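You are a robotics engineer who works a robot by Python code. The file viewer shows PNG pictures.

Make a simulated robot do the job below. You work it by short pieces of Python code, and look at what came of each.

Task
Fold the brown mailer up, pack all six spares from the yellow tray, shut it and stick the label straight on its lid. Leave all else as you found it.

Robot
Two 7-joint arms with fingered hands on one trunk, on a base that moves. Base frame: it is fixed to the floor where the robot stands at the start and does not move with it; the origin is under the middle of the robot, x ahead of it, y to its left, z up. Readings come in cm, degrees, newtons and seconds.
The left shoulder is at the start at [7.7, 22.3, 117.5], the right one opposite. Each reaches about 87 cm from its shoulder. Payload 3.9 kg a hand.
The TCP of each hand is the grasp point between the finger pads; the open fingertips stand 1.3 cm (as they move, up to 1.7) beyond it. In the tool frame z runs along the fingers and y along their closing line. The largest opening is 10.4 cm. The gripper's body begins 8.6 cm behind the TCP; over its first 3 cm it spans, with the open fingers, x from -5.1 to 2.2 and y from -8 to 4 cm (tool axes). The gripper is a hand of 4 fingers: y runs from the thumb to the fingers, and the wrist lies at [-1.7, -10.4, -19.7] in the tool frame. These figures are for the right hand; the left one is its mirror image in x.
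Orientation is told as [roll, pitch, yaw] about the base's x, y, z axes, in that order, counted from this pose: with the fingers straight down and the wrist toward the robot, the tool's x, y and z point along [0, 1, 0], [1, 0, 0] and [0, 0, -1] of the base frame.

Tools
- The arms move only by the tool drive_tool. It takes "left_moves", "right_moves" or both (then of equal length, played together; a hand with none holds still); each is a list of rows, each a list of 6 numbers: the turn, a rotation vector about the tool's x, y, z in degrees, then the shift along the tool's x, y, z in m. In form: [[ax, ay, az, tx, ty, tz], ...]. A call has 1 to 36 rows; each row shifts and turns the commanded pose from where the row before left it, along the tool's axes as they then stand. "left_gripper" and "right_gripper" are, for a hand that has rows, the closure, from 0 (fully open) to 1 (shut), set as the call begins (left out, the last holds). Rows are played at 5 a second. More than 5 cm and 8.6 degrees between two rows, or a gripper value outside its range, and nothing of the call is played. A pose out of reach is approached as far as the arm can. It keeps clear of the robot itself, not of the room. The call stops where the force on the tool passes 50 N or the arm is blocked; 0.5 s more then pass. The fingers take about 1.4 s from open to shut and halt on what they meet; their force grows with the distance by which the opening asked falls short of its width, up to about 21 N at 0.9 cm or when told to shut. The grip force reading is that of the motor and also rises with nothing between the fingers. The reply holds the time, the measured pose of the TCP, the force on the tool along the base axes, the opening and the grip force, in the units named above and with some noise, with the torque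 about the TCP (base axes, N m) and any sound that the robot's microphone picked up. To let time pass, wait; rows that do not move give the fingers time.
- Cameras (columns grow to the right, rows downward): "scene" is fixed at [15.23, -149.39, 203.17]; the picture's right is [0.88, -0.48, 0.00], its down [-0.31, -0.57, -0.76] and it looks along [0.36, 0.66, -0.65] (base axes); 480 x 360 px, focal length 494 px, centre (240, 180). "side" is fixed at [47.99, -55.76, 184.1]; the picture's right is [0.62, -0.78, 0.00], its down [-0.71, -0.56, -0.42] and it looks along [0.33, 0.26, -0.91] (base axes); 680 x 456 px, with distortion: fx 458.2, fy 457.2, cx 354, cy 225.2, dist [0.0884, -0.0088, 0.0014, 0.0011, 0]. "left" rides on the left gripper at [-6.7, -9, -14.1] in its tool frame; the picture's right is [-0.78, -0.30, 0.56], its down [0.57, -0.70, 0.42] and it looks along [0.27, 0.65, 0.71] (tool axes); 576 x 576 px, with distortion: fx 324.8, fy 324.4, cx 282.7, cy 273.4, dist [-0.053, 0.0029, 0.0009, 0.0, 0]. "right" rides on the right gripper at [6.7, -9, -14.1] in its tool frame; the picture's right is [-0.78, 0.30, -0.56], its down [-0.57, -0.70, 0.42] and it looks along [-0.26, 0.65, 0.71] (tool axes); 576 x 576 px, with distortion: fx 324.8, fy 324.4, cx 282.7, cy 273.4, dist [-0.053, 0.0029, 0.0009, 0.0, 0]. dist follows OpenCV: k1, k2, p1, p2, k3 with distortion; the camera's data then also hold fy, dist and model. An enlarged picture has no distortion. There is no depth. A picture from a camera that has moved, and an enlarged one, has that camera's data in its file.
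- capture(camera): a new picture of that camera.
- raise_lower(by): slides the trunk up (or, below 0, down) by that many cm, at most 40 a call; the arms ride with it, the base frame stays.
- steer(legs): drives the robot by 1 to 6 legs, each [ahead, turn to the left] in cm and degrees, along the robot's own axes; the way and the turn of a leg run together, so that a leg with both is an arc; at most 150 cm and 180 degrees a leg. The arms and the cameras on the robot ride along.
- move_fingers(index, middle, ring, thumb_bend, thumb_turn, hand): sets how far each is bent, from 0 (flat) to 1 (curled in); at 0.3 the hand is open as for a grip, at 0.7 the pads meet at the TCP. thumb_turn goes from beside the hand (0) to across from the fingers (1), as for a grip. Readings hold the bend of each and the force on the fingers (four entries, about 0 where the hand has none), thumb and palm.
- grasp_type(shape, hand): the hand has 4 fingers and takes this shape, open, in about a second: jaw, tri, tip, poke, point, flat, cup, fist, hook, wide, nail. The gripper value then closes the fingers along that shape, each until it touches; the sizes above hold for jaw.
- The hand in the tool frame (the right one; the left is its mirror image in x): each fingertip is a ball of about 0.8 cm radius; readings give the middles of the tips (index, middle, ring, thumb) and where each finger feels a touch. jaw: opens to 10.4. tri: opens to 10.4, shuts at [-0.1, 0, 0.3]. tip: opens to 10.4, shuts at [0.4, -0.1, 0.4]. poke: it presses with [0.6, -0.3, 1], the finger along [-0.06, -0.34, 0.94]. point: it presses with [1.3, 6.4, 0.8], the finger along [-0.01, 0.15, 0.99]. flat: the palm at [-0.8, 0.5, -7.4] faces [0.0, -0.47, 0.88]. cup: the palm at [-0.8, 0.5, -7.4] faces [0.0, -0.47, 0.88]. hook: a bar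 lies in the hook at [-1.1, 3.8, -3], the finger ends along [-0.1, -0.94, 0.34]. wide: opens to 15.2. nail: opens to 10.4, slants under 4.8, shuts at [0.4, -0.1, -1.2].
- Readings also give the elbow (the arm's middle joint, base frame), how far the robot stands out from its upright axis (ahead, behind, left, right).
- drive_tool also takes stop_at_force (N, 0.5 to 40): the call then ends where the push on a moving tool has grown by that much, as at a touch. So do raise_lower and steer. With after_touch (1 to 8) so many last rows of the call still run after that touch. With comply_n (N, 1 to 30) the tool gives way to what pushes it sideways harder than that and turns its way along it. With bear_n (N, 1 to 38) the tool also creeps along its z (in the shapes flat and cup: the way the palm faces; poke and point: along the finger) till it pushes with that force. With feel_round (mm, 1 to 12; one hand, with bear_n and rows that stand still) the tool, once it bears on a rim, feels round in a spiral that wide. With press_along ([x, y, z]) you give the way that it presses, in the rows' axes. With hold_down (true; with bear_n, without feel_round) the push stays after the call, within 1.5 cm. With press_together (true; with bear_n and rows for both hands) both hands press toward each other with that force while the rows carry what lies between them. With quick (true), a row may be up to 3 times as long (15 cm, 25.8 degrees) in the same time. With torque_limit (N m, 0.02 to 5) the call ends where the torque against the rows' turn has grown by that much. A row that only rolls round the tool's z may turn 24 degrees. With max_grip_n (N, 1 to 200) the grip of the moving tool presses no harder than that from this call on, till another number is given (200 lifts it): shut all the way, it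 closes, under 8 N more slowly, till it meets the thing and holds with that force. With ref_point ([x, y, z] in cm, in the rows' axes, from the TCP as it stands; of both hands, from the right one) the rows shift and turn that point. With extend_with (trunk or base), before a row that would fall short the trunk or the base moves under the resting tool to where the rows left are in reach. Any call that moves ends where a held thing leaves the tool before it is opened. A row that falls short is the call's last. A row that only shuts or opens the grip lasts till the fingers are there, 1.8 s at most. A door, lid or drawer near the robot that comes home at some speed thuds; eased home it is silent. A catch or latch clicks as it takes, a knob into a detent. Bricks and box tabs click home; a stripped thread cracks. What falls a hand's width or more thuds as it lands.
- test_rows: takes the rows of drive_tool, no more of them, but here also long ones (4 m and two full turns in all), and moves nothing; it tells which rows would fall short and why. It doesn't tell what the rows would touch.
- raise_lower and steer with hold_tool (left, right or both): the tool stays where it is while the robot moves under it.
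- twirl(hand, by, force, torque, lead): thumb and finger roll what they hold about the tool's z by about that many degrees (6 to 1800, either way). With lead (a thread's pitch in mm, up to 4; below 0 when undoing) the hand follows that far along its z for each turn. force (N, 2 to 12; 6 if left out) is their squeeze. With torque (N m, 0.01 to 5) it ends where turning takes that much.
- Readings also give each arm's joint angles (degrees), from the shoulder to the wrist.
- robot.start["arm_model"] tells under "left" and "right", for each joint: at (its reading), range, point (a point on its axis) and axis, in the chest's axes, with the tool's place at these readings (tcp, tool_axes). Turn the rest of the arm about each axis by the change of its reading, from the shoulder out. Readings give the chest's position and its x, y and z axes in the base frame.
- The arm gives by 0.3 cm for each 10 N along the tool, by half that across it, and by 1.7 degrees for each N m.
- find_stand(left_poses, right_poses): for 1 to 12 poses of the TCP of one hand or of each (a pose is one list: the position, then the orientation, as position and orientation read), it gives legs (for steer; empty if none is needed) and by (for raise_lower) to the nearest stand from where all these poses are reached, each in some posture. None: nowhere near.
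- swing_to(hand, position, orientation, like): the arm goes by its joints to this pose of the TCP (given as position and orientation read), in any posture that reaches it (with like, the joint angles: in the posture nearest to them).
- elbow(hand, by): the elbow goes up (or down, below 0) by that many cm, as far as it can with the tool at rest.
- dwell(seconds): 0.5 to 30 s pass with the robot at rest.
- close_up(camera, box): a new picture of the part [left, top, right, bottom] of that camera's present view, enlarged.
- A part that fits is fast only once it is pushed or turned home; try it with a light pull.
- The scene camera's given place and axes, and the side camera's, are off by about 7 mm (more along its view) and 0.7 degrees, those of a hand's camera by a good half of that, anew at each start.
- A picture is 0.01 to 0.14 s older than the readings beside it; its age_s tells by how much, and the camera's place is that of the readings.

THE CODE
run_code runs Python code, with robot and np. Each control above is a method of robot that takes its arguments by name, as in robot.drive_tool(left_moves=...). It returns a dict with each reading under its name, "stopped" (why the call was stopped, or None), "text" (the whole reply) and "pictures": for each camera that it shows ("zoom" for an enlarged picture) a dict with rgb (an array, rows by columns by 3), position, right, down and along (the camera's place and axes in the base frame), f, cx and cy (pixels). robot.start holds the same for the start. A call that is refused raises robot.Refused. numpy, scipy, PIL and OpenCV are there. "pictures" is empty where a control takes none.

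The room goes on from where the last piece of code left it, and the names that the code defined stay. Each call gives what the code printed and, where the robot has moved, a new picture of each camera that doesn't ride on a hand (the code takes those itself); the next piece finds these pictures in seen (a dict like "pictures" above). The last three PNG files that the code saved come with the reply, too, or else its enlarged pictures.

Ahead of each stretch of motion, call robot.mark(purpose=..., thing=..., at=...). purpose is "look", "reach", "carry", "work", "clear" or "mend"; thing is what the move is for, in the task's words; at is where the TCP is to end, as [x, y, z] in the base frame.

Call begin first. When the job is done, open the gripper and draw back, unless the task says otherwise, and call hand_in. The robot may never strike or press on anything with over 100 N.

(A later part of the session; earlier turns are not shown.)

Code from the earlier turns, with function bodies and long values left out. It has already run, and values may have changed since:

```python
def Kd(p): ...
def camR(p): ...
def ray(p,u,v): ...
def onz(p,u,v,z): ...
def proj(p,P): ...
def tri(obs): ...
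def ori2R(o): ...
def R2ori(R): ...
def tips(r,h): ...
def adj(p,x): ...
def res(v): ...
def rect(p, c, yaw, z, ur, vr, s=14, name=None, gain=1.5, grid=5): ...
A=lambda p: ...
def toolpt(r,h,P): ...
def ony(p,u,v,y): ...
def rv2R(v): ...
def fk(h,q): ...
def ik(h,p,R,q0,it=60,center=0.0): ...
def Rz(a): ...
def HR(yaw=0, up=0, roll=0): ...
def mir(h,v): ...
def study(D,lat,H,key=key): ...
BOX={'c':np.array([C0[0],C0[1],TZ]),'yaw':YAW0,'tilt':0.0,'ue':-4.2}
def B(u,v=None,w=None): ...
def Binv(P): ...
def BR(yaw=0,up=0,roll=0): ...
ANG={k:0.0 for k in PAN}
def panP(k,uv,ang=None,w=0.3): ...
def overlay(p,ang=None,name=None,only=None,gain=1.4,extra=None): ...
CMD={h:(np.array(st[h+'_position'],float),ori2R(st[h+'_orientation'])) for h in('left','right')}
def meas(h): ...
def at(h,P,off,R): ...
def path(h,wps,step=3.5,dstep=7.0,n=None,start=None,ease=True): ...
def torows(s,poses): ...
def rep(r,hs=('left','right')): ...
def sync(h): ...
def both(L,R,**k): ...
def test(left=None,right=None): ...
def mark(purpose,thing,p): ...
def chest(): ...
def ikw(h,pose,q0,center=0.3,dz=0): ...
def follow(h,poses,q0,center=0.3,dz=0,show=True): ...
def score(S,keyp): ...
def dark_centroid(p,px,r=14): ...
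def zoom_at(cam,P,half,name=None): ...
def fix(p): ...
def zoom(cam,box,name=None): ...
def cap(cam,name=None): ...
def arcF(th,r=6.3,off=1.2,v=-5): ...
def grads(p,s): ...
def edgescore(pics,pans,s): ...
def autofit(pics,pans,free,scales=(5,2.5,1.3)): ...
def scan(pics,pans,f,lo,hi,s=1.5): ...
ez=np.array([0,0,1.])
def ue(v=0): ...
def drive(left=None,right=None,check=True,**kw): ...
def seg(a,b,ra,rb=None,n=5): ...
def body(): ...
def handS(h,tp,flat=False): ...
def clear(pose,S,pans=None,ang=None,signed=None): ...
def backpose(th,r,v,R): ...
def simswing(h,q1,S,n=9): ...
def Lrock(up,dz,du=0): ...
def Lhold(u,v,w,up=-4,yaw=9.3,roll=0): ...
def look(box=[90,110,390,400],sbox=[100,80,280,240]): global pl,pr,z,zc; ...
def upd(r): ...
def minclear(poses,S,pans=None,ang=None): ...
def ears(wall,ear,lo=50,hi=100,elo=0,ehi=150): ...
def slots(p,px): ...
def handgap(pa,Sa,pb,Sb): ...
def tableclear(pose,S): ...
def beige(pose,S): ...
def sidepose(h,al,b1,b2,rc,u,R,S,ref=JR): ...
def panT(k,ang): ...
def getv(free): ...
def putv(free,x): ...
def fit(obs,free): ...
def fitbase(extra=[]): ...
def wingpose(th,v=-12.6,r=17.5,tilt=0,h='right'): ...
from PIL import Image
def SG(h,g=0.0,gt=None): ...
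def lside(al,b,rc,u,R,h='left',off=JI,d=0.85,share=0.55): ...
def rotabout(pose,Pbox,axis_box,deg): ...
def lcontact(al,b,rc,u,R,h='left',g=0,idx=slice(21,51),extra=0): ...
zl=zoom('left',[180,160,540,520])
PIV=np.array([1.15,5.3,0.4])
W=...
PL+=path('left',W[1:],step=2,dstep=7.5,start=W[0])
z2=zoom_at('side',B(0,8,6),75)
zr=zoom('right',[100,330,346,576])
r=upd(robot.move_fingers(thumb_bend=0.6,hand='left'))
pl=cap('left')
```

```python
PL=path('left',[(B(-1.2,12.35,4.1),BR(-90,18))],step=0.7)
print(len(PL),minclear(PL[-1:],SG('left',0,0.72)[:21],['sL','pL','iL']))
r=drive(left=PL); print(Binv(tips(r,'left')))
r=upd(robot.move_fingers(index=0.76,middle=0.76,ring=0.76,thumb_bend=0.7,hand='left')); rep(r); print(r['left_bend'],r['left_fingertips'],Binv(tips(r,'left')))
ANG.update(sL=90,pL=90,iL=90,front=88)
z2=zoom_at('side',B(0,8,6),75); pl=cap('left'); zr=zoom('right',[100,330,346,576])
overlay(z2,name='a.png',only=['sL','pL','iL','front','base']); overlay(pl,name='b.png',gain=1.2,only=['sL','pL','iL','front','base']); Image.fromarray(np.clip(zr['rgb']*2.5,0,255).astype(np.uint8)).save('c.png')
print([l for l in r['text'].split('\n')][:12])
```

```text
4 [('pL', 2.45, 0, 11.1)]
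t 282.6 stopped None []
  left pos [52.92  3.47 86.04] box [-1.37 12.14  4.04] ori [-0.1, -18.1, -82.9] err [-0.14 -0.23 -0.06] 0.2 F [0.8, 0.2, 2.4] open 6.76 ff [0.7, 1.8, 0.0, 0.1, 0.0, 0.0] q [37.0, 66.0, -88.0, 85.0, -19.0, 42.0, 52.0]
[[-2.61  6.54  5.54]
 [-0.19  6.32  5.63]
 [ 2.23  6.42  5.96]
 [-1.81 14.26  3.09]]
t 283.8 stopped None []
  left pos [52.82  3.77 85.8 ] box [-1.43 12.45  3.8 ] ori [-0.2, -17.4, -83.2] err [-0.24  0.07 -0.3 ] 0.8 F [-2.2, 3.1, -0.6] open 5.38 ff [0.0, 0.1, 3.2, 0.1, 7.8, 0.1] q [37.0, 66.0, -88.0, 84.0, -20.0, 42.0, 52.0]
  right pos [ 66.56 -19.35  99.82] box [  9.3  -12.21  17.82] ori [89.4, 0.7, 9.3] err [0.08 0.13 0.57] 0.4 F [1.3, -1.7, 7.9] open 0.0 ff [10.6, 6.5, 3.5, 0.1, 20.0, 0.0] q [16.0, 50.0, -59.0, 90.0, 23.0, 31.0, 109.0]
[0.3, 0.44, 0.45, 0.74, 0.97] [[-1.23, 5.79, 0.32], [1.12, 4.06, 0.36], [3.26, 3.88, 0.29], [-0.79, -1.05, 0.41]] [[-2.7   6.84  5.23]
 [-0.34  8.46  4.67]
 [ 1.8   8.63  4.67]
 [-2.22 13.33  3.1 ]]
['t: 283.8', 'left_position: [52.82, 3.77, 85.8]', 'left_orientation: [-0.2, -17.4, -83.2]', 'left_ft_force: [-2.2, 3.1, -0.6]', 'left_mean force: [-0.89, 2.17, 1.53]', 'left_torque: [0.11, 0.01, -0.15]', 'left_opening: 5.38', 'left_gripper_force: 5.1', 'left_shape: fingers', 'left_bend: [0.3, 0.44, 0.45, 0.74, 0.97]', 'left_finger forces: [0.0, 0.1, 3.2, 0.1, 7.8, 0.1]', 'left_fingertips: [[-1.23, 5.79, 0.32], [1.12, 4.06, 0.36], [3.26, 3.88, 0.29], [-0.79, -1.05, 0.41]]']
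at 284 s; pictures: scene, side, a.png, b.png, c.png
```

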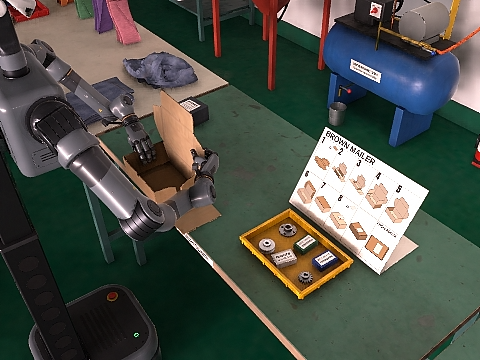

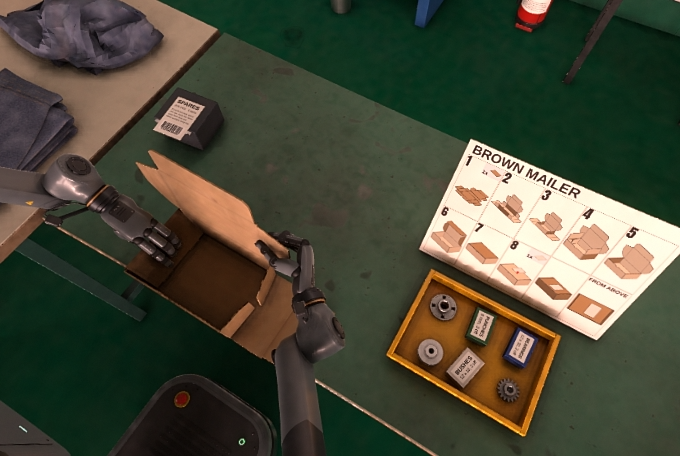

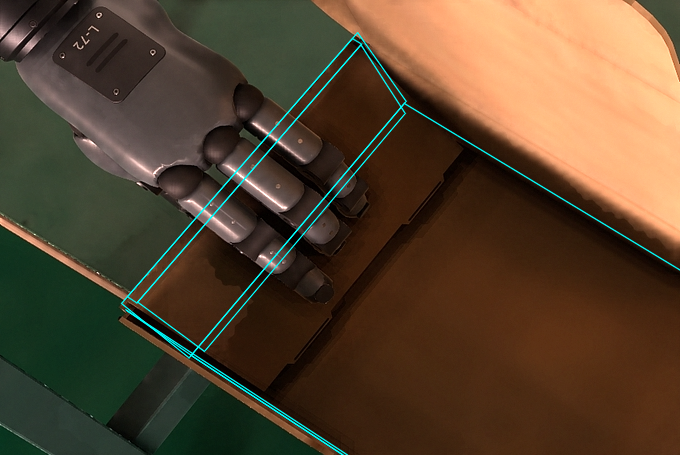

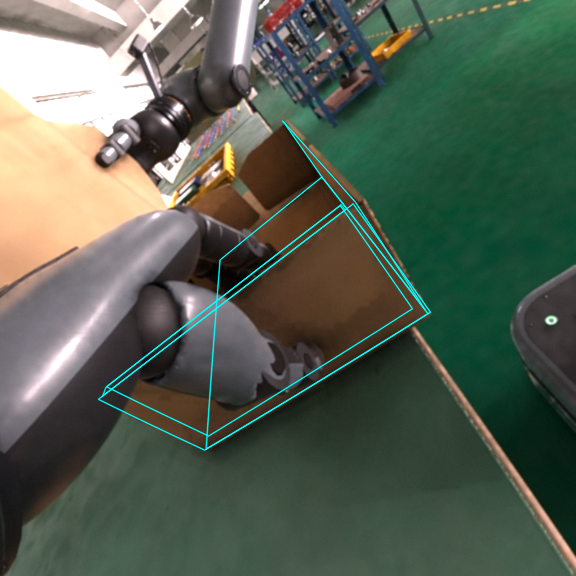

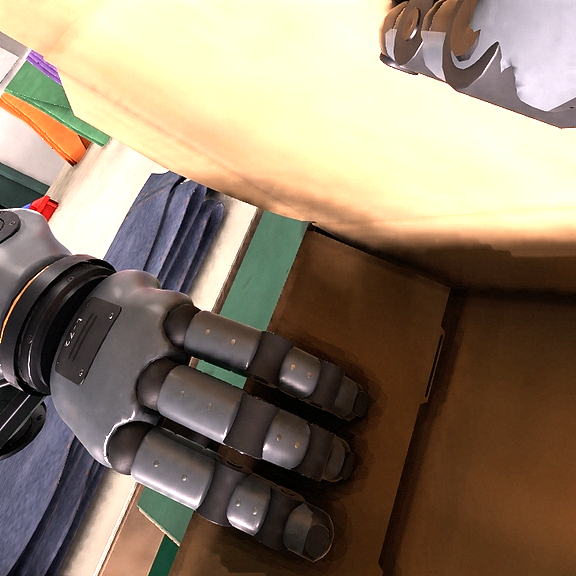

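```python
r=drive(left=[CMD['left']],lg=1.0); rep(r,('right',)); print(r['left_bend'],r['left_fingertips'],Binv(tips(r,'left')))
z2=zoom_at('side',B(0,8,6),75); pl=cap('left'); zr=zoom('right',[100,330,346,576])
overlay(z2,name='a.png',only=['sL','pL','iL','front','base']); overlay(pl,name='b.png',gain=1.2,only=['sL','pL','iL','front','base']); Image.fromarray(np.clip(zr['rgb']*2.5,0,255).astype(np.uint8)).save('c.png')
print([l for l in r['text'].split('\n') if not l.startswith(('left_','right_'))])
```

```text
t 284.6 stopped None []
  left pos [52.92  3.49 85.88] box [-1.37 12.16  3.88] ori [-0.1, -17.6, -83.0] err [-0.14 -0.21 -0.22] 0.5 F [-0.5, -0.5, 1.6] open 4.77 ff [0.0, 1.8, 0.0, 0.0, 0.5, 0.0] q [37.0, 66.0, -88.0, 85.0, -20.0, 42.0, 52.0]
t 284.6 stopped None []
  right pos [ 66.54 -19.37  99.83] box [  9.28 -12.23  17.83] ori [89.5, 0.7, 9.3] err [0.06 0.11 0.58] 0.5 F [0.7, -1.6, 8.3] open 0.0 ff [10.5, 6.5, 3.5, 0.0, 19.8, 0.0] q [16.0, 50.0, -59.0, 90.0, 23.0, 31.0, 109.0]
[0.38, 0.44, 0.39, 0.66, 1.0] [[-1.12, 4.82, 0.41], [1.1, 4.26, 0.41], [3.37, 4.84, 0.03], [-0.15, -1.52, 0.29]] [[-2.5   7.44  4.95]
 [-0.28  7.97  4.78]
 [ 1.99  7.52  5.31]
 [-1.51 13.52  3.14]]
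['t: 284.6', "left joints allow a turn about the tool's z of: [240.0, -200.0]", 'trunk travel left (down, up): [-79.6, 14.4]', 'robot x, y, heading: [13.45, -18.91, 7.2]', 'stands out: [57.1, 24.1, 53.0, 49.9]', 'chest position: [13.52, -18.91, 134.3]', 'chest axes: [[0.9923, 0.1237, 0.0009], [-0.1237, 0.9923, 0.0001], [-0.0009, -0.0002, 1.0]]']
at 285 s; pictures: scene, side, a.png, b.png, c.png
```

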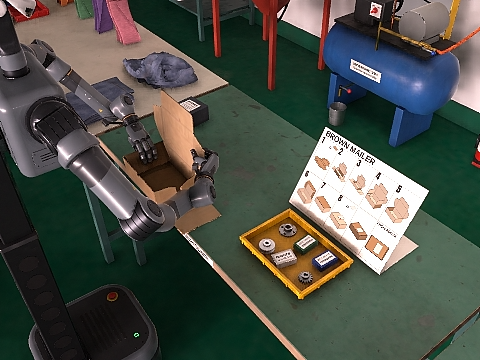

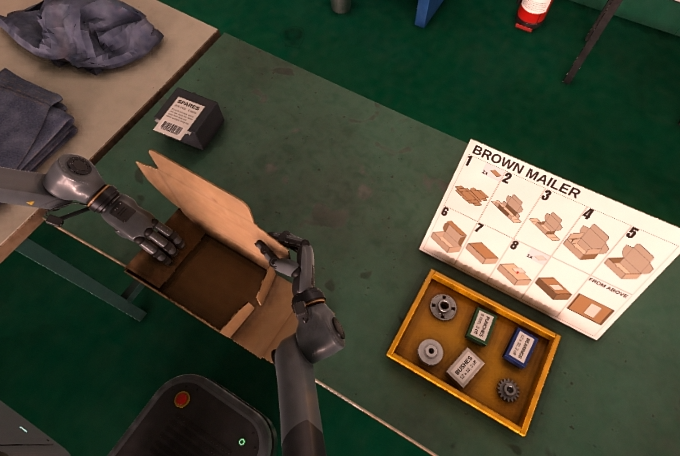

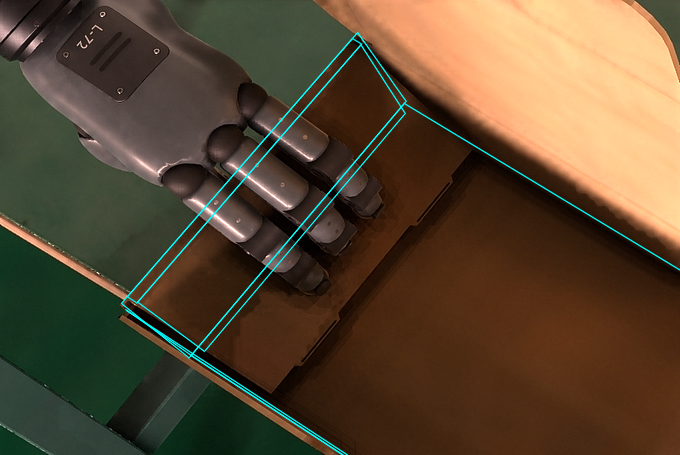

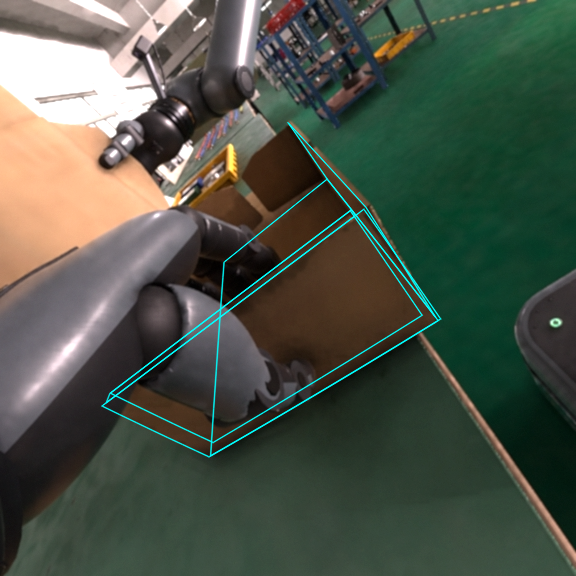

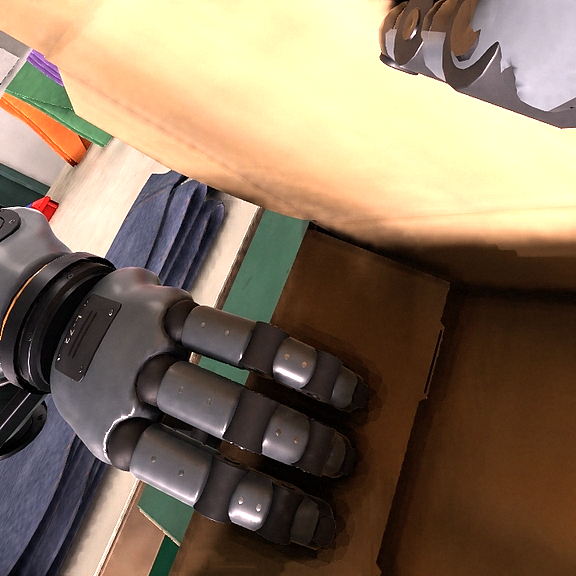

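```python
def other(r): return [l for l in r['text'].split('\n') if not l.startswith(('left_','right_','t:','trunk','robot x','stands','chest','left joints','right joints'))]
r=drive(left=[CMD['left']]*5,lg=1.0); rep(r,('right',)); print(r['left_bend'],r['left_fingertips'],Binv(tips(r,'left')),r['left_gripper_force'],other(r))
z2=zoom_at('side',B(0,8,6),75); pl=cap('left'); zr=zoom('right',[100,330,346,576])
overlay(z2,name='a.png',only=['sL','pL','iL','front','base']); overlay(pl,name='b.png',gain=1.2,only=['sL','pL','iL','front','base']); Image.fromarray(np.clip(zr['rgb']*2.5,0,255).astype(np.uint8)).save('c.png')
```

```text
t 286.2 stopped None []
  left pos [52.79  3.96 85.72] box [-1.44 12.64  3.72] ori [-0.3, -17.3, -82.8] err [-0.27  0.26 -0.38] 0.8 F [-3.0, 6.2, -0.2] open 3.28 ff [6.2, 1.9, 0.0, 0.1, 15.1, 0.1] q [37.0, 66.0, -88.0, 84.0, -20.0, 42.0, 52.0]
t 286.2 stopped None []
  right pos [ 66.6  -19.37  99.82] box [  9.34 -12.24  17.82] ori [89.4, 0.6, 9.3] err [0.12 0.11 0.57] 0.5 F [2.3, -4.2, 7.4] open 0.0 ff [10.7, 7.7, 3.8, 0.1, 21.0, 0.0] q [16.0, 50.0, -59.0, 90.0, 23.0, 31.0, 109.0]
[0.54, 0.54, 0.46, 0.63, 1.0] [[-0.91, 2.89, 0.35], [1.11, 3.02, 0.25], [3.29, 3.91, -0.02], [-0.15, -0.64, -0.05]] [[-2.35  9.78  4.25]
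 [-0.33  9.68  4.37]
 [ 1.85  8.91  4.89]
 [-1.59 13.27  3.58]] 21.1 []
at 286 s; pictures: scene, side, a.png, b.png, c.png
```

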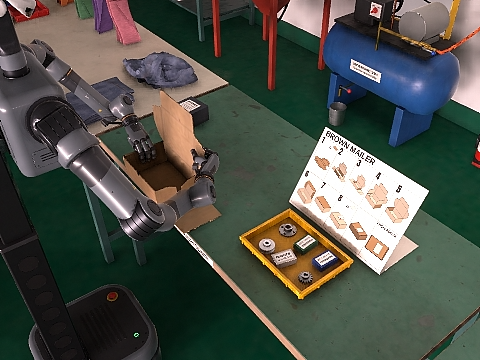

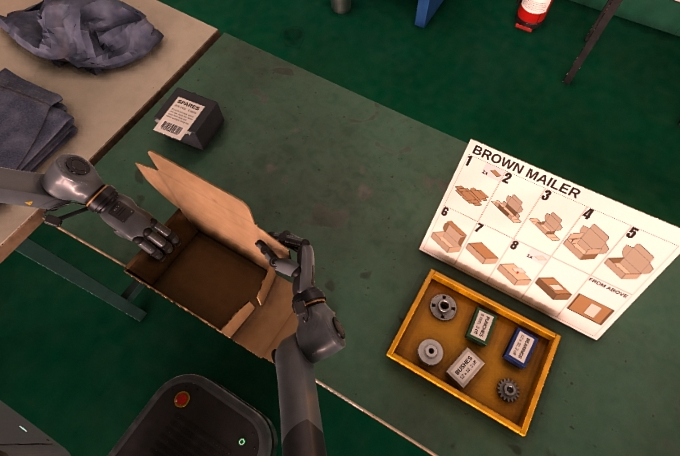

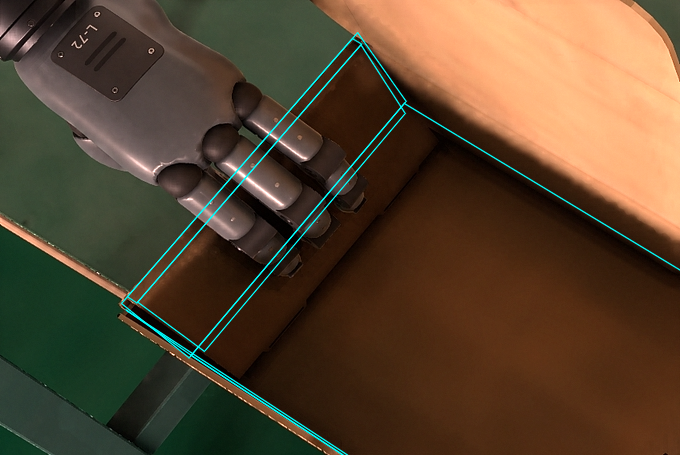

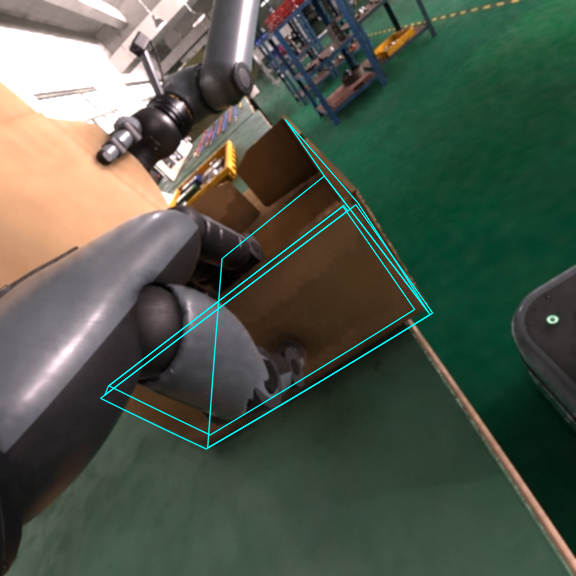

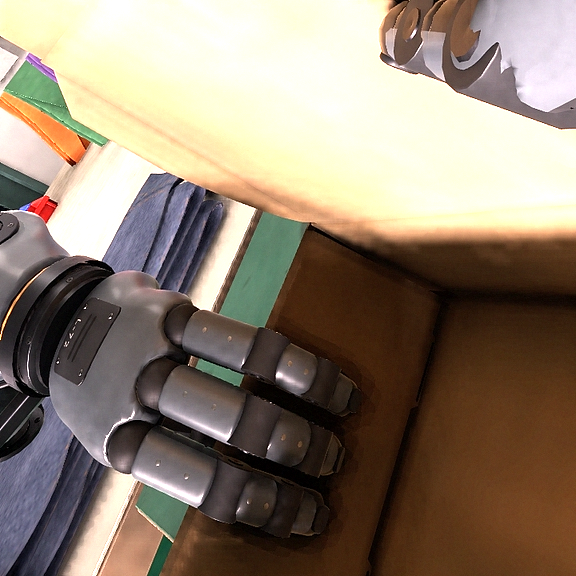

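```python
V=Rz(BOX['yaw'])@np.array([0,1.,0]); U=Rz(BOX['yaw'])@np.array([1.,0,0])
p0=CMD['left']
PL=[(p0[0]+V*a+ez*b,p0[1]) for a,b in[(0.2,0.1),(0.45,0.2),(0.7,0.3),(0.7,0.3),(0.7,0.3),(0.7,0.3)]]
r=drive(left=PL); rep(r,('right',)); print(r['left_bend'],r['left_fingertips'],Binv(tips(r,'left')),r['left_gripper_force'],other(r))
z2=zoom_at('side',B(0,8,6),75); pl=cap('left'); zr=zoom('right',[100,330,346,576])
overlay(z2,name='a.png',only=['sL','pL','iL','front','base']); overlay(pl,name='b.png',gain=1.2,only=['sL','pL','iL','front','base']); Image.fromarray(np.clip(zr['rgb']*2.5,0,255).astype(np.uint8)).save('c.png')
```

```text
t 287.5 stopped None []
  left pos [53.    4.29 86.16] box [-1.19 12.94  4.16] ori [-0.2, -17.5, -82.9] err [ 0.03 -0.11 -0.24] 0.6 F [0.0, -1.0, -2.5] open 2.85 ff [7.9, 3.9, 2.4, 0.0, 14.3, 0.0] q [37.0, 67.0, -88.0, 85.0, -20.0, 42.0, 52.0]
t 287.5 stopped None []
  right pos [ 66.73 -19.62  99.74] box [  9.44 -12.5   17.74] ori [89.4, 0.6, 9.3] err [ 0.25 -0.14  0.49] 0.5 F [2.2, -1.7, 8.3] open 0.0 ff [10.7, 7.8, 3.5, 0.1, 20.6, 0.0] q [16.0, 50.0, -59.0, 90.0, 23.0, 31.0, 109.0]
[0.53, 0.54, 0.54, 0.75, 1.0] [[-0.91, 2.89, 0.35], [1.11, 3.02, 0.25], [3.19, 2.92, 0.06], [-0.06, -0.39, 0.06]] [[-2.1  10.08  4.7 ]
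 [-0.08  9.98  4.83]
 [ 2.   10.13  4.97]
 [-1.25 13.29  3.99]] 21.5 []
at 288 s; pictures: scene, side, a.png, b.png, c.png
```

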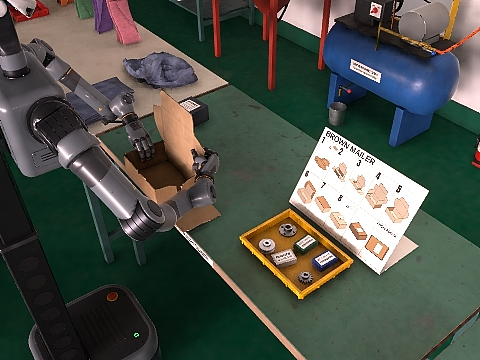

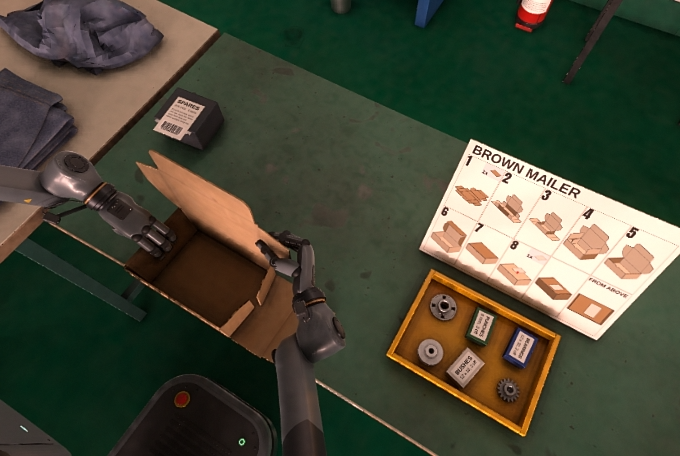

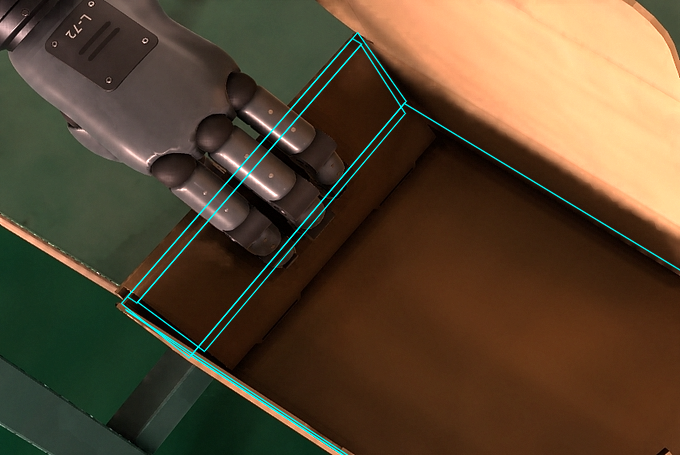

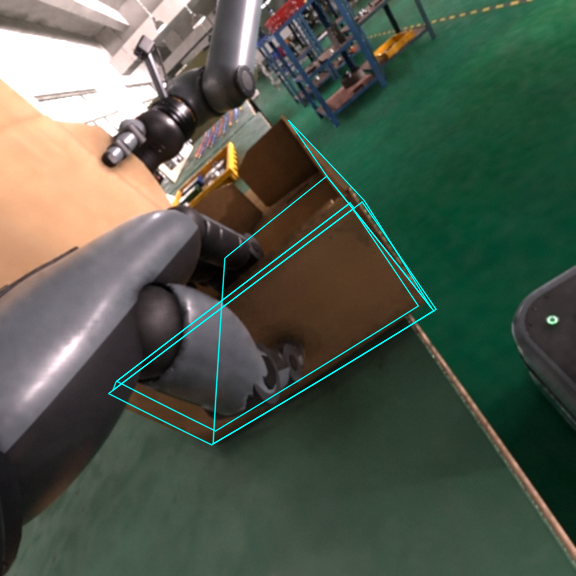

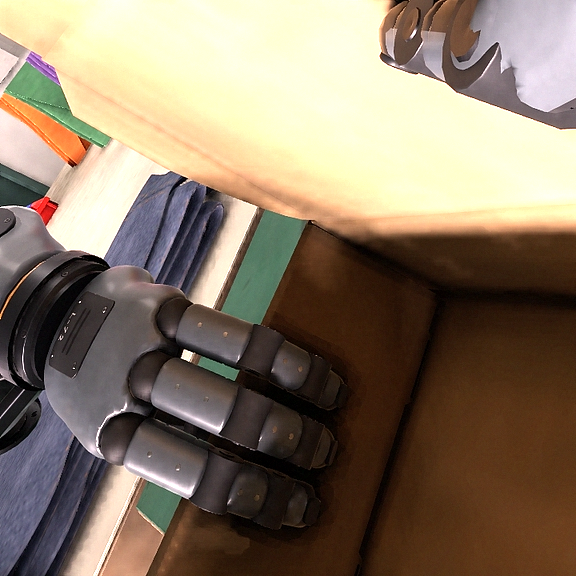

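```python
def save(p,name,g=1.8): Image.fromarray(np.clip(p['rgb'].astype(float)*g,0,255).astype(np.uint8)).save(name)
za=zoom('left',[300,150,420,270]); save(za,'a.png',2.0)
zb=zoom_at('side',B(-5,11,3),38); save(zb,'b.png',2.6)
zr=zoom('right',[230,430,330,530]); zr2=zoom('right',[196,440,332,576]); save(zr2,'c.png',3.2)
```

```text
at 288 s; pictures: a.png, b.png, c.png
```

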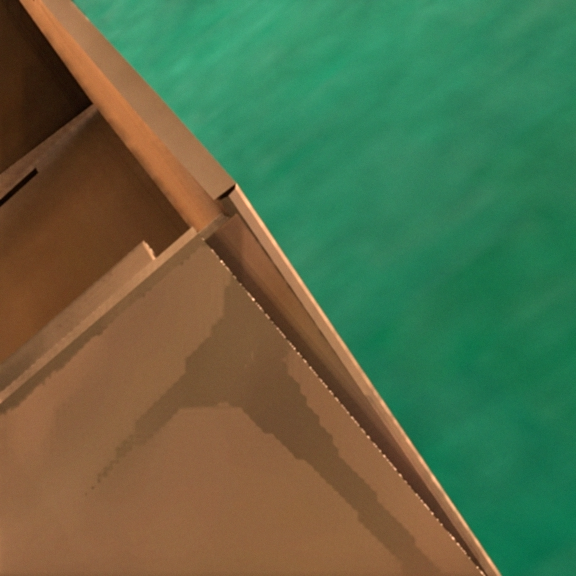

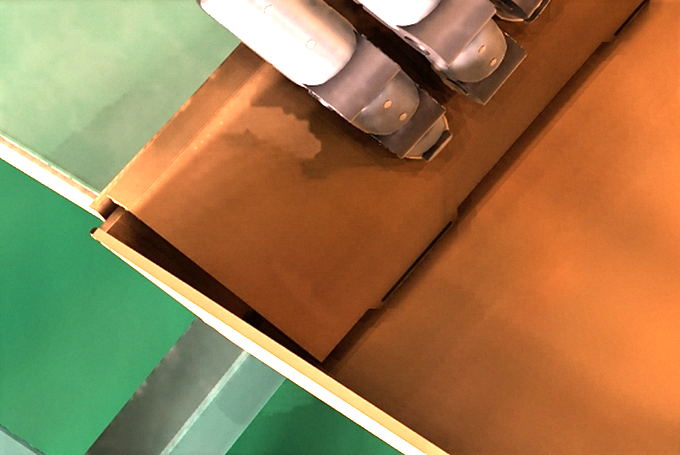

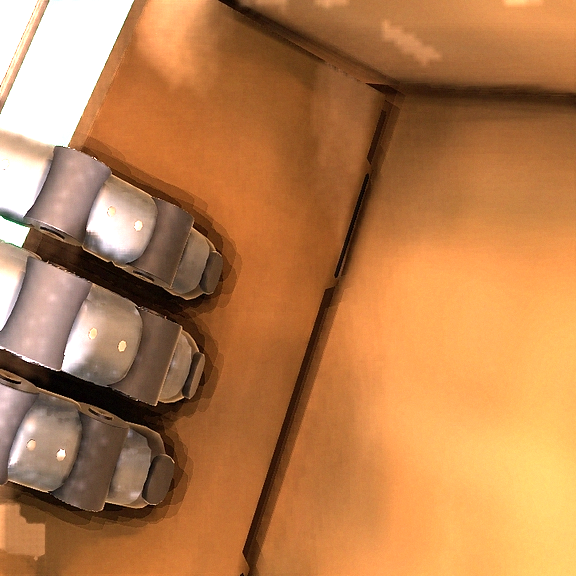

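```python
print('inner bottom front corner',[Binv(onz(zb,322,361,82+w)) for w in(0.5,0.8)])
print('inner bottom back corner (right cam)',[Binv(onz(zr2,386,95,82+w)) for w in(0.5,0.8)])
print('tab ends',Binv(onz(zb,382,306,82.3)),Binv(onz(zb,457,218,82.3)),Binv(onz(zr2,369,162,82.3)),Binv(onz(zr2,333,288,82.3)))
for n,a,b in[('outer top front',(90,206),(203,236)),('front wall top corner',(92,234),(233,190)),('spine front',(108,197),(147,243))]:
    o=tri([(zb,*a),(za,*b)]); print(n,Binv(o[0]),o[1])
print([Binv(onz(zb,*a,82+8.3)) for a in[(90,206),(105,196),(115,204),(128,210),(92,234)]])
```

```text
inner bottom front corner [array([-7.86, 10.27,  0.5 ]), array([-7.88, 10.1 ,  0.8 ])]
inner bottom back corner (right cam) [array([ 8.03, 10.34,  0.5 ]), array([7.94, 9.88, 0.8 ])]
tab ends [-5.93 10.07  0.3 ] [-3.08 10.03  0.3 ] [ 6.24 10.57  0.3 ] [ 3.03 10.64  0.3 ]
outer top front [-8.11 12.88  9.03] [0.14, 0.14]
front wall top corner [-8.58 12.38  8.97] [0.17, 0.17]
spine front [-7.71 12.59  9.17] [0.16, 0.16]
[array([-8.21, 13.34,  8.3 ]), array([-7.84, 13.21,  8.3 ]), array([-7.87, 12.87,  8.3 ]), array([-7.82, 12.5 ,  8.3 ]), array([-8.72, 12.8 ,  8.3 ])]
at 288 s; pictures: none, as the robot has not moved
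```

```python
PL=[CMD['left']]+path('left',[(B(-1.2,12.55,2.45),BR(-90,0))],n=6)
print(minclear(PL[-1:],SG('left',0.55,1)[:21],['sL','pL','iL']))
r=drive(left=PL,max_grip_n=3); print(r['left_fingertips'],Binv(tips(r,'left')),r['left_gripper_force'],other(r)); rep(r,('right',))
zb=zoom_at('side',B(-1,11,3),55); save(zb,'b.png',2.6); pl=cap('left'); save(pl,'a.png',1.5); zr2=zoom('right',[196,440,332,576]); save(zr2,'c.png',3.2)
```

```text
[('pL', 1.3, 0, 9.4)]
t 289.4 stopped None []
  left pos [52.97  3.72 84.62] box [-1.29 12.38  2.62] ori [-0.1, 0.4, -82.7] err [-0.07 -0.18  0.17] 0.4 F [-0.3, 0.2, 2.4] open 2.69 ff [0.8, 1.3, 0.6, 0.1, 2.8, 0.0] q [53.0, 65.0, -103.0, 90.0, -37.0, 28.0, 75.0]
[[-0.98, 3.1, 0.48], [1.08, 3.03, 0.29], [3.33, 2.98, 0.0], [-0.03, -1.09, 0.28]] [[-2.26  9.28  2.12]
 [-0.2   9.35  2.31]
 [ 2.05  9.41  2.59]
 [-1.32 13.47  2.35]] 2.5 []
t 289.4 stopped None []
  right pos [ 66.56 -19.49  99.76] box [  9.29 -12.35  17.76] ori [89.5, 0.7, 9.3] err [ 0.08 -0.01  0.51] 0.5 F [1.4, 0.1, 7.6] open 0.0 ff [10.8, 7.4, 3.0, 0.0, 20.7, 0.0] q [16.0, 50.0, -59.0, 90.0, 23.0, 31.0, 109.0]
at 289 s; pictures: scene, side, b.png, a.png, c.png
```

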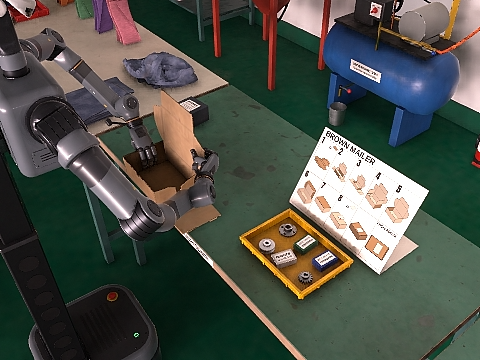

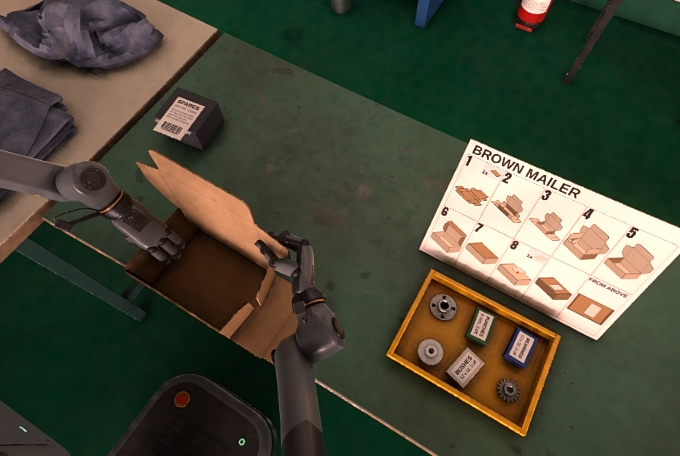

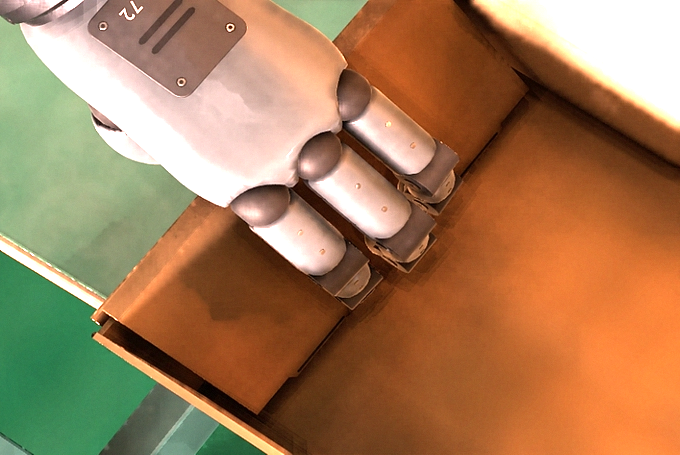

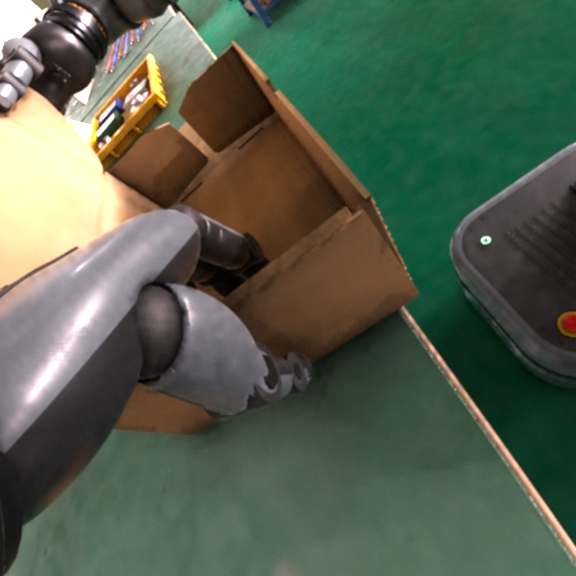

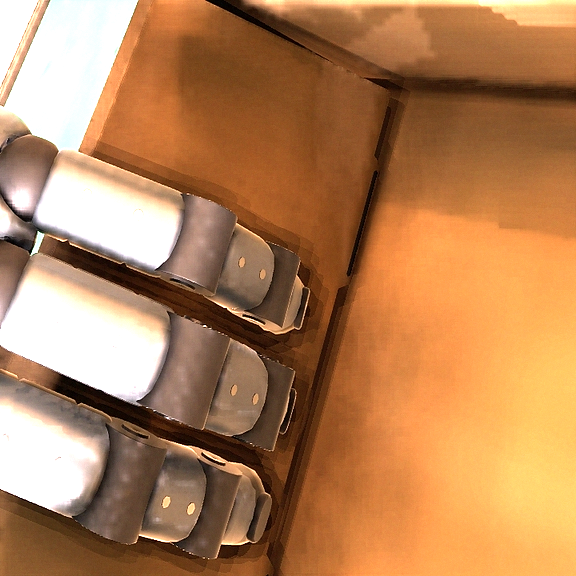

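```python
p0=CMD['left']
PL=[(p0[0]+ez*b,p0[1]) for b in(0.1,0.2,0.3,0.3,0.3,0.3,0.3)]
r=drive(left=PL,lg=1.0,max_grip_n=200); print(r['left_fingertips'],Binv(tips(r,'left')),r['left_gripper_force'],other(r)); rep(r,('right',))
zb=zoom_at('side',B(-1,11,3),55); save(zb,'b.png',2.6); pl=cap('left'); save(pl,'a.png',1.5); zr2=zoom('right',[196,440,332,576]); save(zr2,'c.png',3.2)
```

```text
t 290.9 stopped None []
  left pos [52.78  3.85 84.67] box [-1.46 12.53  2.67] ori [-0.2, 0.3, -82.9] err [-0.26 -0.05 -0.08] 0.4 F [-2.1, 3.1, -0.7] open 2.51 ff [7.6, 4.2, 2.6, 0.1, 16.9, 0.0] q [53.0, 66.0, -103.0, 90.0, -37.0, 28.0, 75.0]
[[-0.88, 2.85, 0.36], [1.11, 2.89, 0.41], [3.16, 2.8, -0.05], [-0.05, -0.86, 0.21]] [[-2.35  9.69  2.3 ]
 [-0.36  9.64  2.24]
 [ 1.69  9.73  2.69]
 [-1.51 13.39  2.46]] 20.8 []
t 290.9 stopped None []
  right pos [ 66.6  -19.47  99.74] box [  9.33 -12.34  17.74] ori [89.4, 0.7, 9.3] err [0.12 0.01 0.49] 0.4 F [1.2, -1.7, 7.3] open 0.0 ff [11.0, 7.7, 1.9, 0.1, 19.8, 0.0] q [16.0, 50.0, -59.0, 90.0, 23.0, 31.0, 109.0]
at 291 s; pictures: scene, side, b.png, a.png, c.png
```

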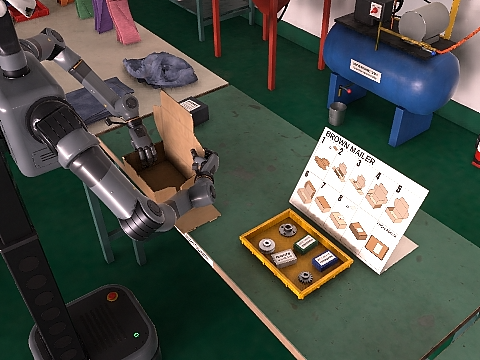

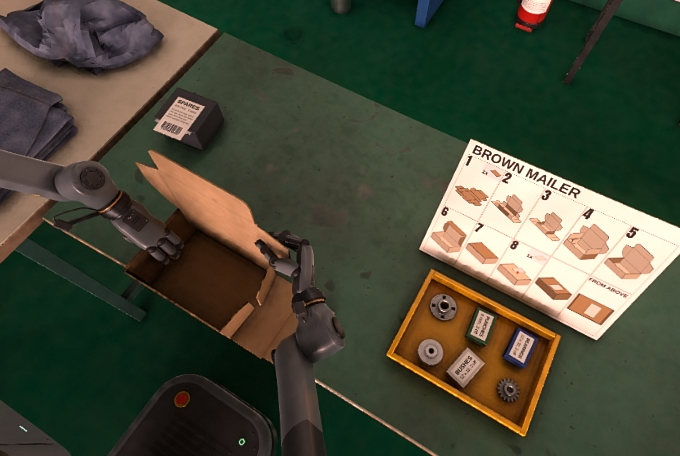

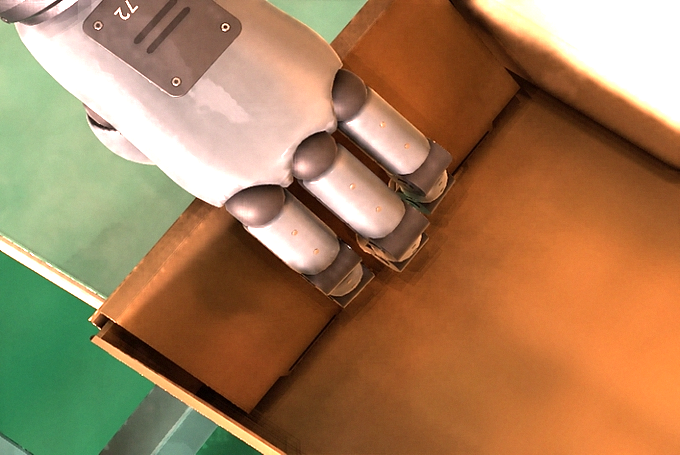

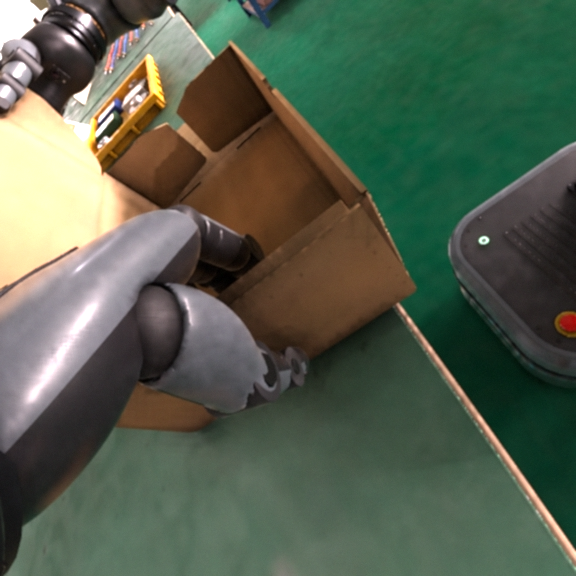

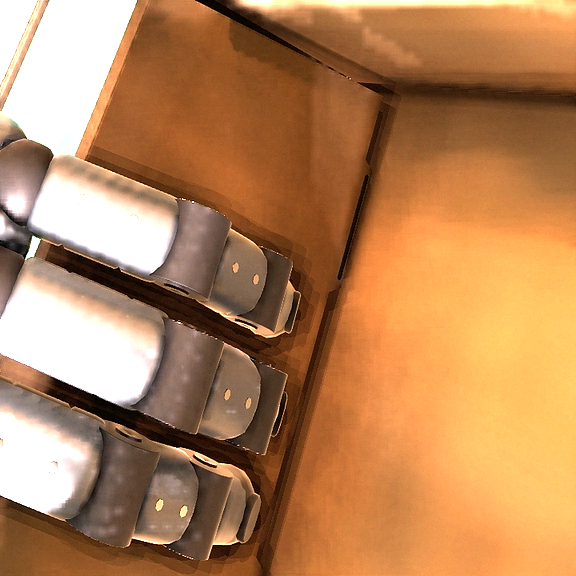

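```python
p0=CMD['left']
PL=[]
for a in(2,5,8,11,14,17,17,17):
    p=rotabout(p0,(0,13.0,2.45),(-1,0,0),a); PL.append((p[0]+V*0.15*a/17,p[1]))
print(Binv(PL[-1][0]+PL[-1][1]@np.array([-0.88,2.85,0.36])),R2ori(PL[-1][1]))
r=drive(left=PL); print(r['left_fingertips'],Binv(tips(r,'left')),r['left_gripper_force'],other(r)); rep(r,('right',))
zb=zoom_at('side',B(-1,11,3),55); save(zb,'b.png',2.6); pl=cap('left'); save(pl,'a.png',1.5); zr2=zoom('right',[196,440,332,576]); save(zr2,'c.png',3.2)
```

```text
[-2.08  9.98  3.36] [  0.  -17.  -82.8]
t 292.9 stopped None []
  left pos [53.    4.14 84.6 ] box [-1.21 12.79  2.6 ] ori [-0.2, -15.7, -82.9] err [-0.   -0.02 -0.27] 1.3 F [-1.6, 1.6, -1.6] open 2.39 ff [11.8, 2.0, 2.4, 0.1, 19.6, 0.0] q [37.0, 65.0, -88.0, 83.0, -21.0, 41.0, 52.0]
[[-0.86, 2.57, 0.26], [1.09, 2.64, 0.26], [3.2, 2.57, -0.04], [-0.07, -0.35, 0.0]] [[-2.07 10.25  3.05]
 [-0.12 10.18  3.06]
 [ 1.99 10.32  3.32]
 [-1.28 13.13  2.51]] 20.5 []
t 292.9 stopped None []
  right pos [ 66.79 -19.54  99.64] box [  9.51 -12.43  17.64] ori [89.4, 0.7, 9.3] err [ 0.31 -0.06  0.39] 0.4 F [2.0, -2.1, 6.9] open 0.0 ff [11.4, 7.6, 2.6, 0.0, 20.5, 0.1] q [16.0, 50.0, -59.0, 90.0, 23.0, 31.0, 109.0]
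at 293 s; pictures: scene, side, b.png, a.png, c.png
```

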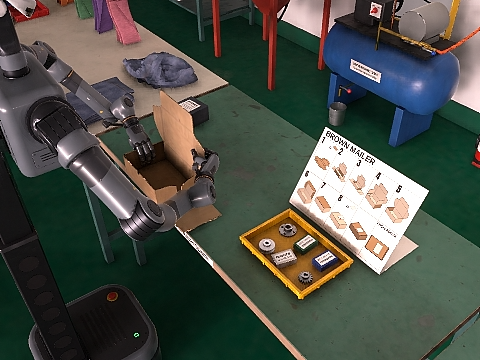

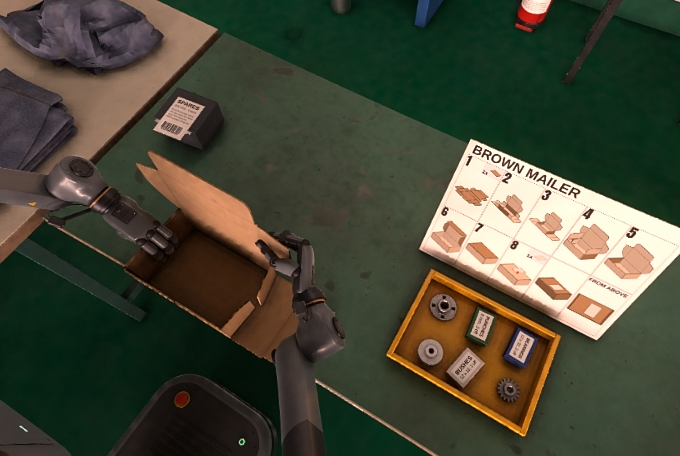

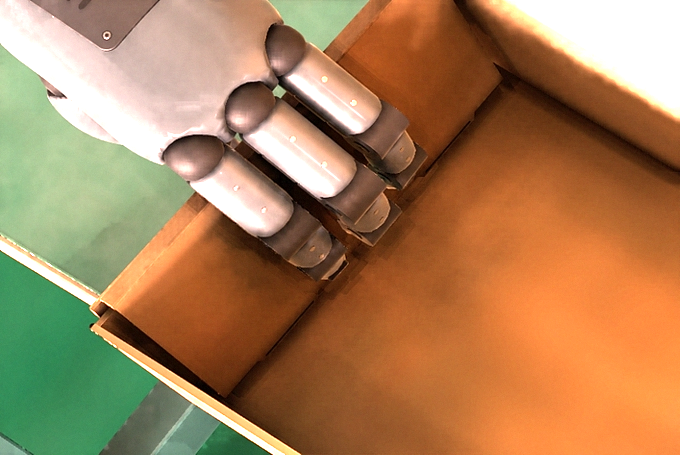

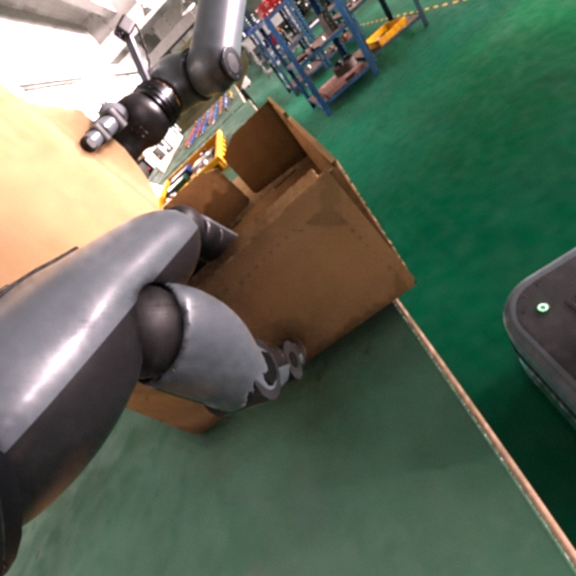

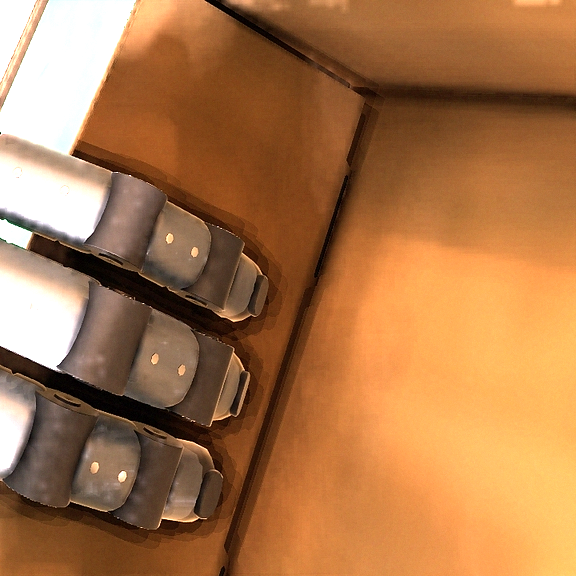

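```python
print(Binv(onz(zb,227,398,82.7)),Binv(onz(zb,502,82,82.7)),Binv(onz(zr2,365,95,82.7)))
print('outer bottom front corner (left cam)',Binv(onz(pl,414,284,82.0)), Binv(onz(pl,203,433,82.0)))
za=zoom('left',[260,110,380,230]); save(za,'a.png',2.0)
zb2=zoom_at('side',B(-6,12,5),25); save(zb2,'b.png',2.6)
zc2=zoom_at('scene',B(0,12,4),22); save(zc2,'c.png',2.6)
```

```text
[-8.02 11.09  0.7 ] [ 7.3  10.76  0.7 ] [ 7.86 11.13  0.7 ]
outer bottom front corner (left cam) [-8.44 11.35  0.  ] [ 7.94 12.42  0.  ]
at 293 s; pictures: a.png, b.png, c.png
```

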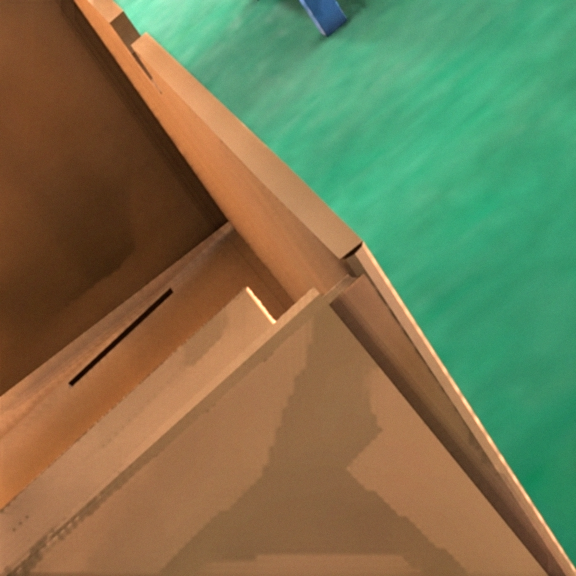

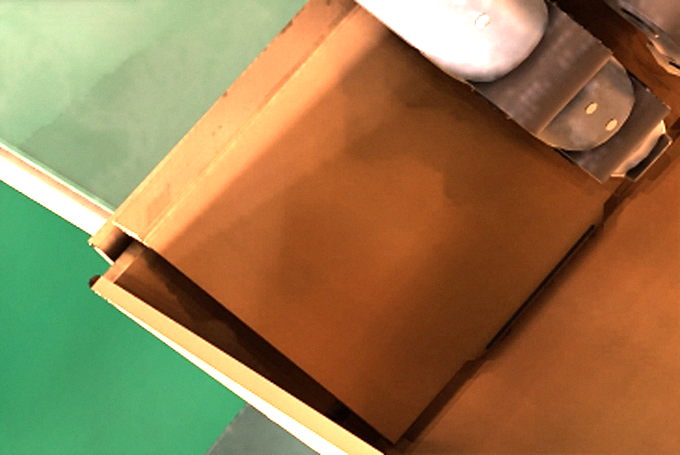

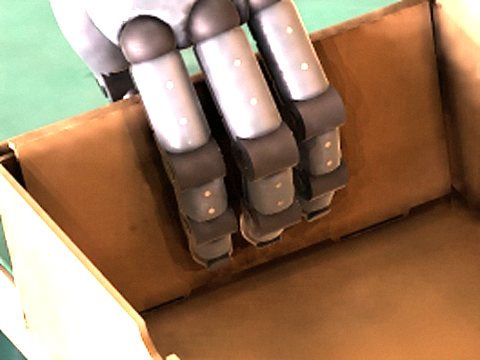

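```python
PL=[CMD['left']]+path('left',[(B(-1.2,12.4,2.25),BR(-90,-4))],n=4)
r=drive(left=PL,max_grip_n=2.5); print(r['left_fingertips'],Binv(tips(r,'left')),r['left_gripper_force'],other(r))
p0=CMD['left']
PL=[p0,p0]
for a in(2,5,9,13,17,20,22,22,22):
    p=rotabout(p0,(0,13.0,2.1),(-1,0,0),a); PL.append((p[0]+V*0.2*a/22-ez*0.1*a/22,p[1]))
r=drive(left=PL,max_grip_n=200); print(r['left_fingertips'],Binv(tips(r,'left')),r['left_gripper_force'],other(r)); rep(r,('right',))
zb=zoom_at('side',B(-1,11,3),55); save(zb,'b.png',2.6); pl=cap('left'); save(pl,'a.png',1.5); zc2=zoom_at('scene',B(0,12,4),22); save(zc2,'c.png',2.6)
```

```text
t 294.3 stopped stopped in row 5 (left hand): the held thing left the tool; the commanded pose is now the measured one []
  left pos [52.93  3.76 84.38] box [-1.32 12.42  2.38] ori [-0.2, -2.8, -83.1] err [0. 0. 0.] 0.0 F [-0.7, 0.6, -0.3] open 2.5 ff [0.0, 0.0, 1.1, 0.1, 1.8, 0.0] q [48.0, 66.0, -99.0, 88.0, -34.0, 30.0, 70.0]
[[-0.93, 2.96, 0.45], [1.11, 2.88, 0.33], [3.18, 2.61, 0.08], [0.02, -0.87, 0.3]] [[-2.27  9.45  2.08]
 [-0.23  9.53  2.19]
 [ 1.84  9.8   2.42]
 [-1.3  13.28  2.04]] 3.1 ['stopped in row 5 (left hand): the held thing left the tool; the commanded pose is now the measured one']
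t 296.8 stopped None []
  left pos [52.79  4.2  84.46] box [-1.41 12.88  2.46] ori [0.4, -21.9, -82.6] err [-0.1   0.1  -0.02] 3.0 F [-1.2, -2.4, 3.1] open 1.83 ff [20.9, 0.5, 2.9, 0.0, 25.7, 0.0] q [32.0, 63.0, -84.0, 79.0, -16.0, 47.0, 46.0]
[[-0.96, 2.1, 0.21], [1.1, 2.12, 0.26], [3.13, 2.2, -0.05], [0.1, -0.74, 0.24]] [[-2.36 10.85  3.04]
 [-0.3  10.82  3.02]
 [ 1.73 10.87  3.35]
 [-1.31 13.48  1.96]] 21.1 []
t 296.8 stopped None []
  right pos [ 66.42 -19.43  99.89] box [  9.15 -12.27  17.89] ori [89.6, 0.7, 9.3] err [-0.06  0.05  0.64] 0.6 F [-0.5, 0.2, 5.2] open 0.0 ff [12.6, 6.3, 0.0, 0.1, 21.2, 0.0] q [16.0, 50.0, -59.0, 91.0, 23.0, 31.0, 109.0]
at 297 s; pictures: scene, side, b.png, a.png, c.png
```

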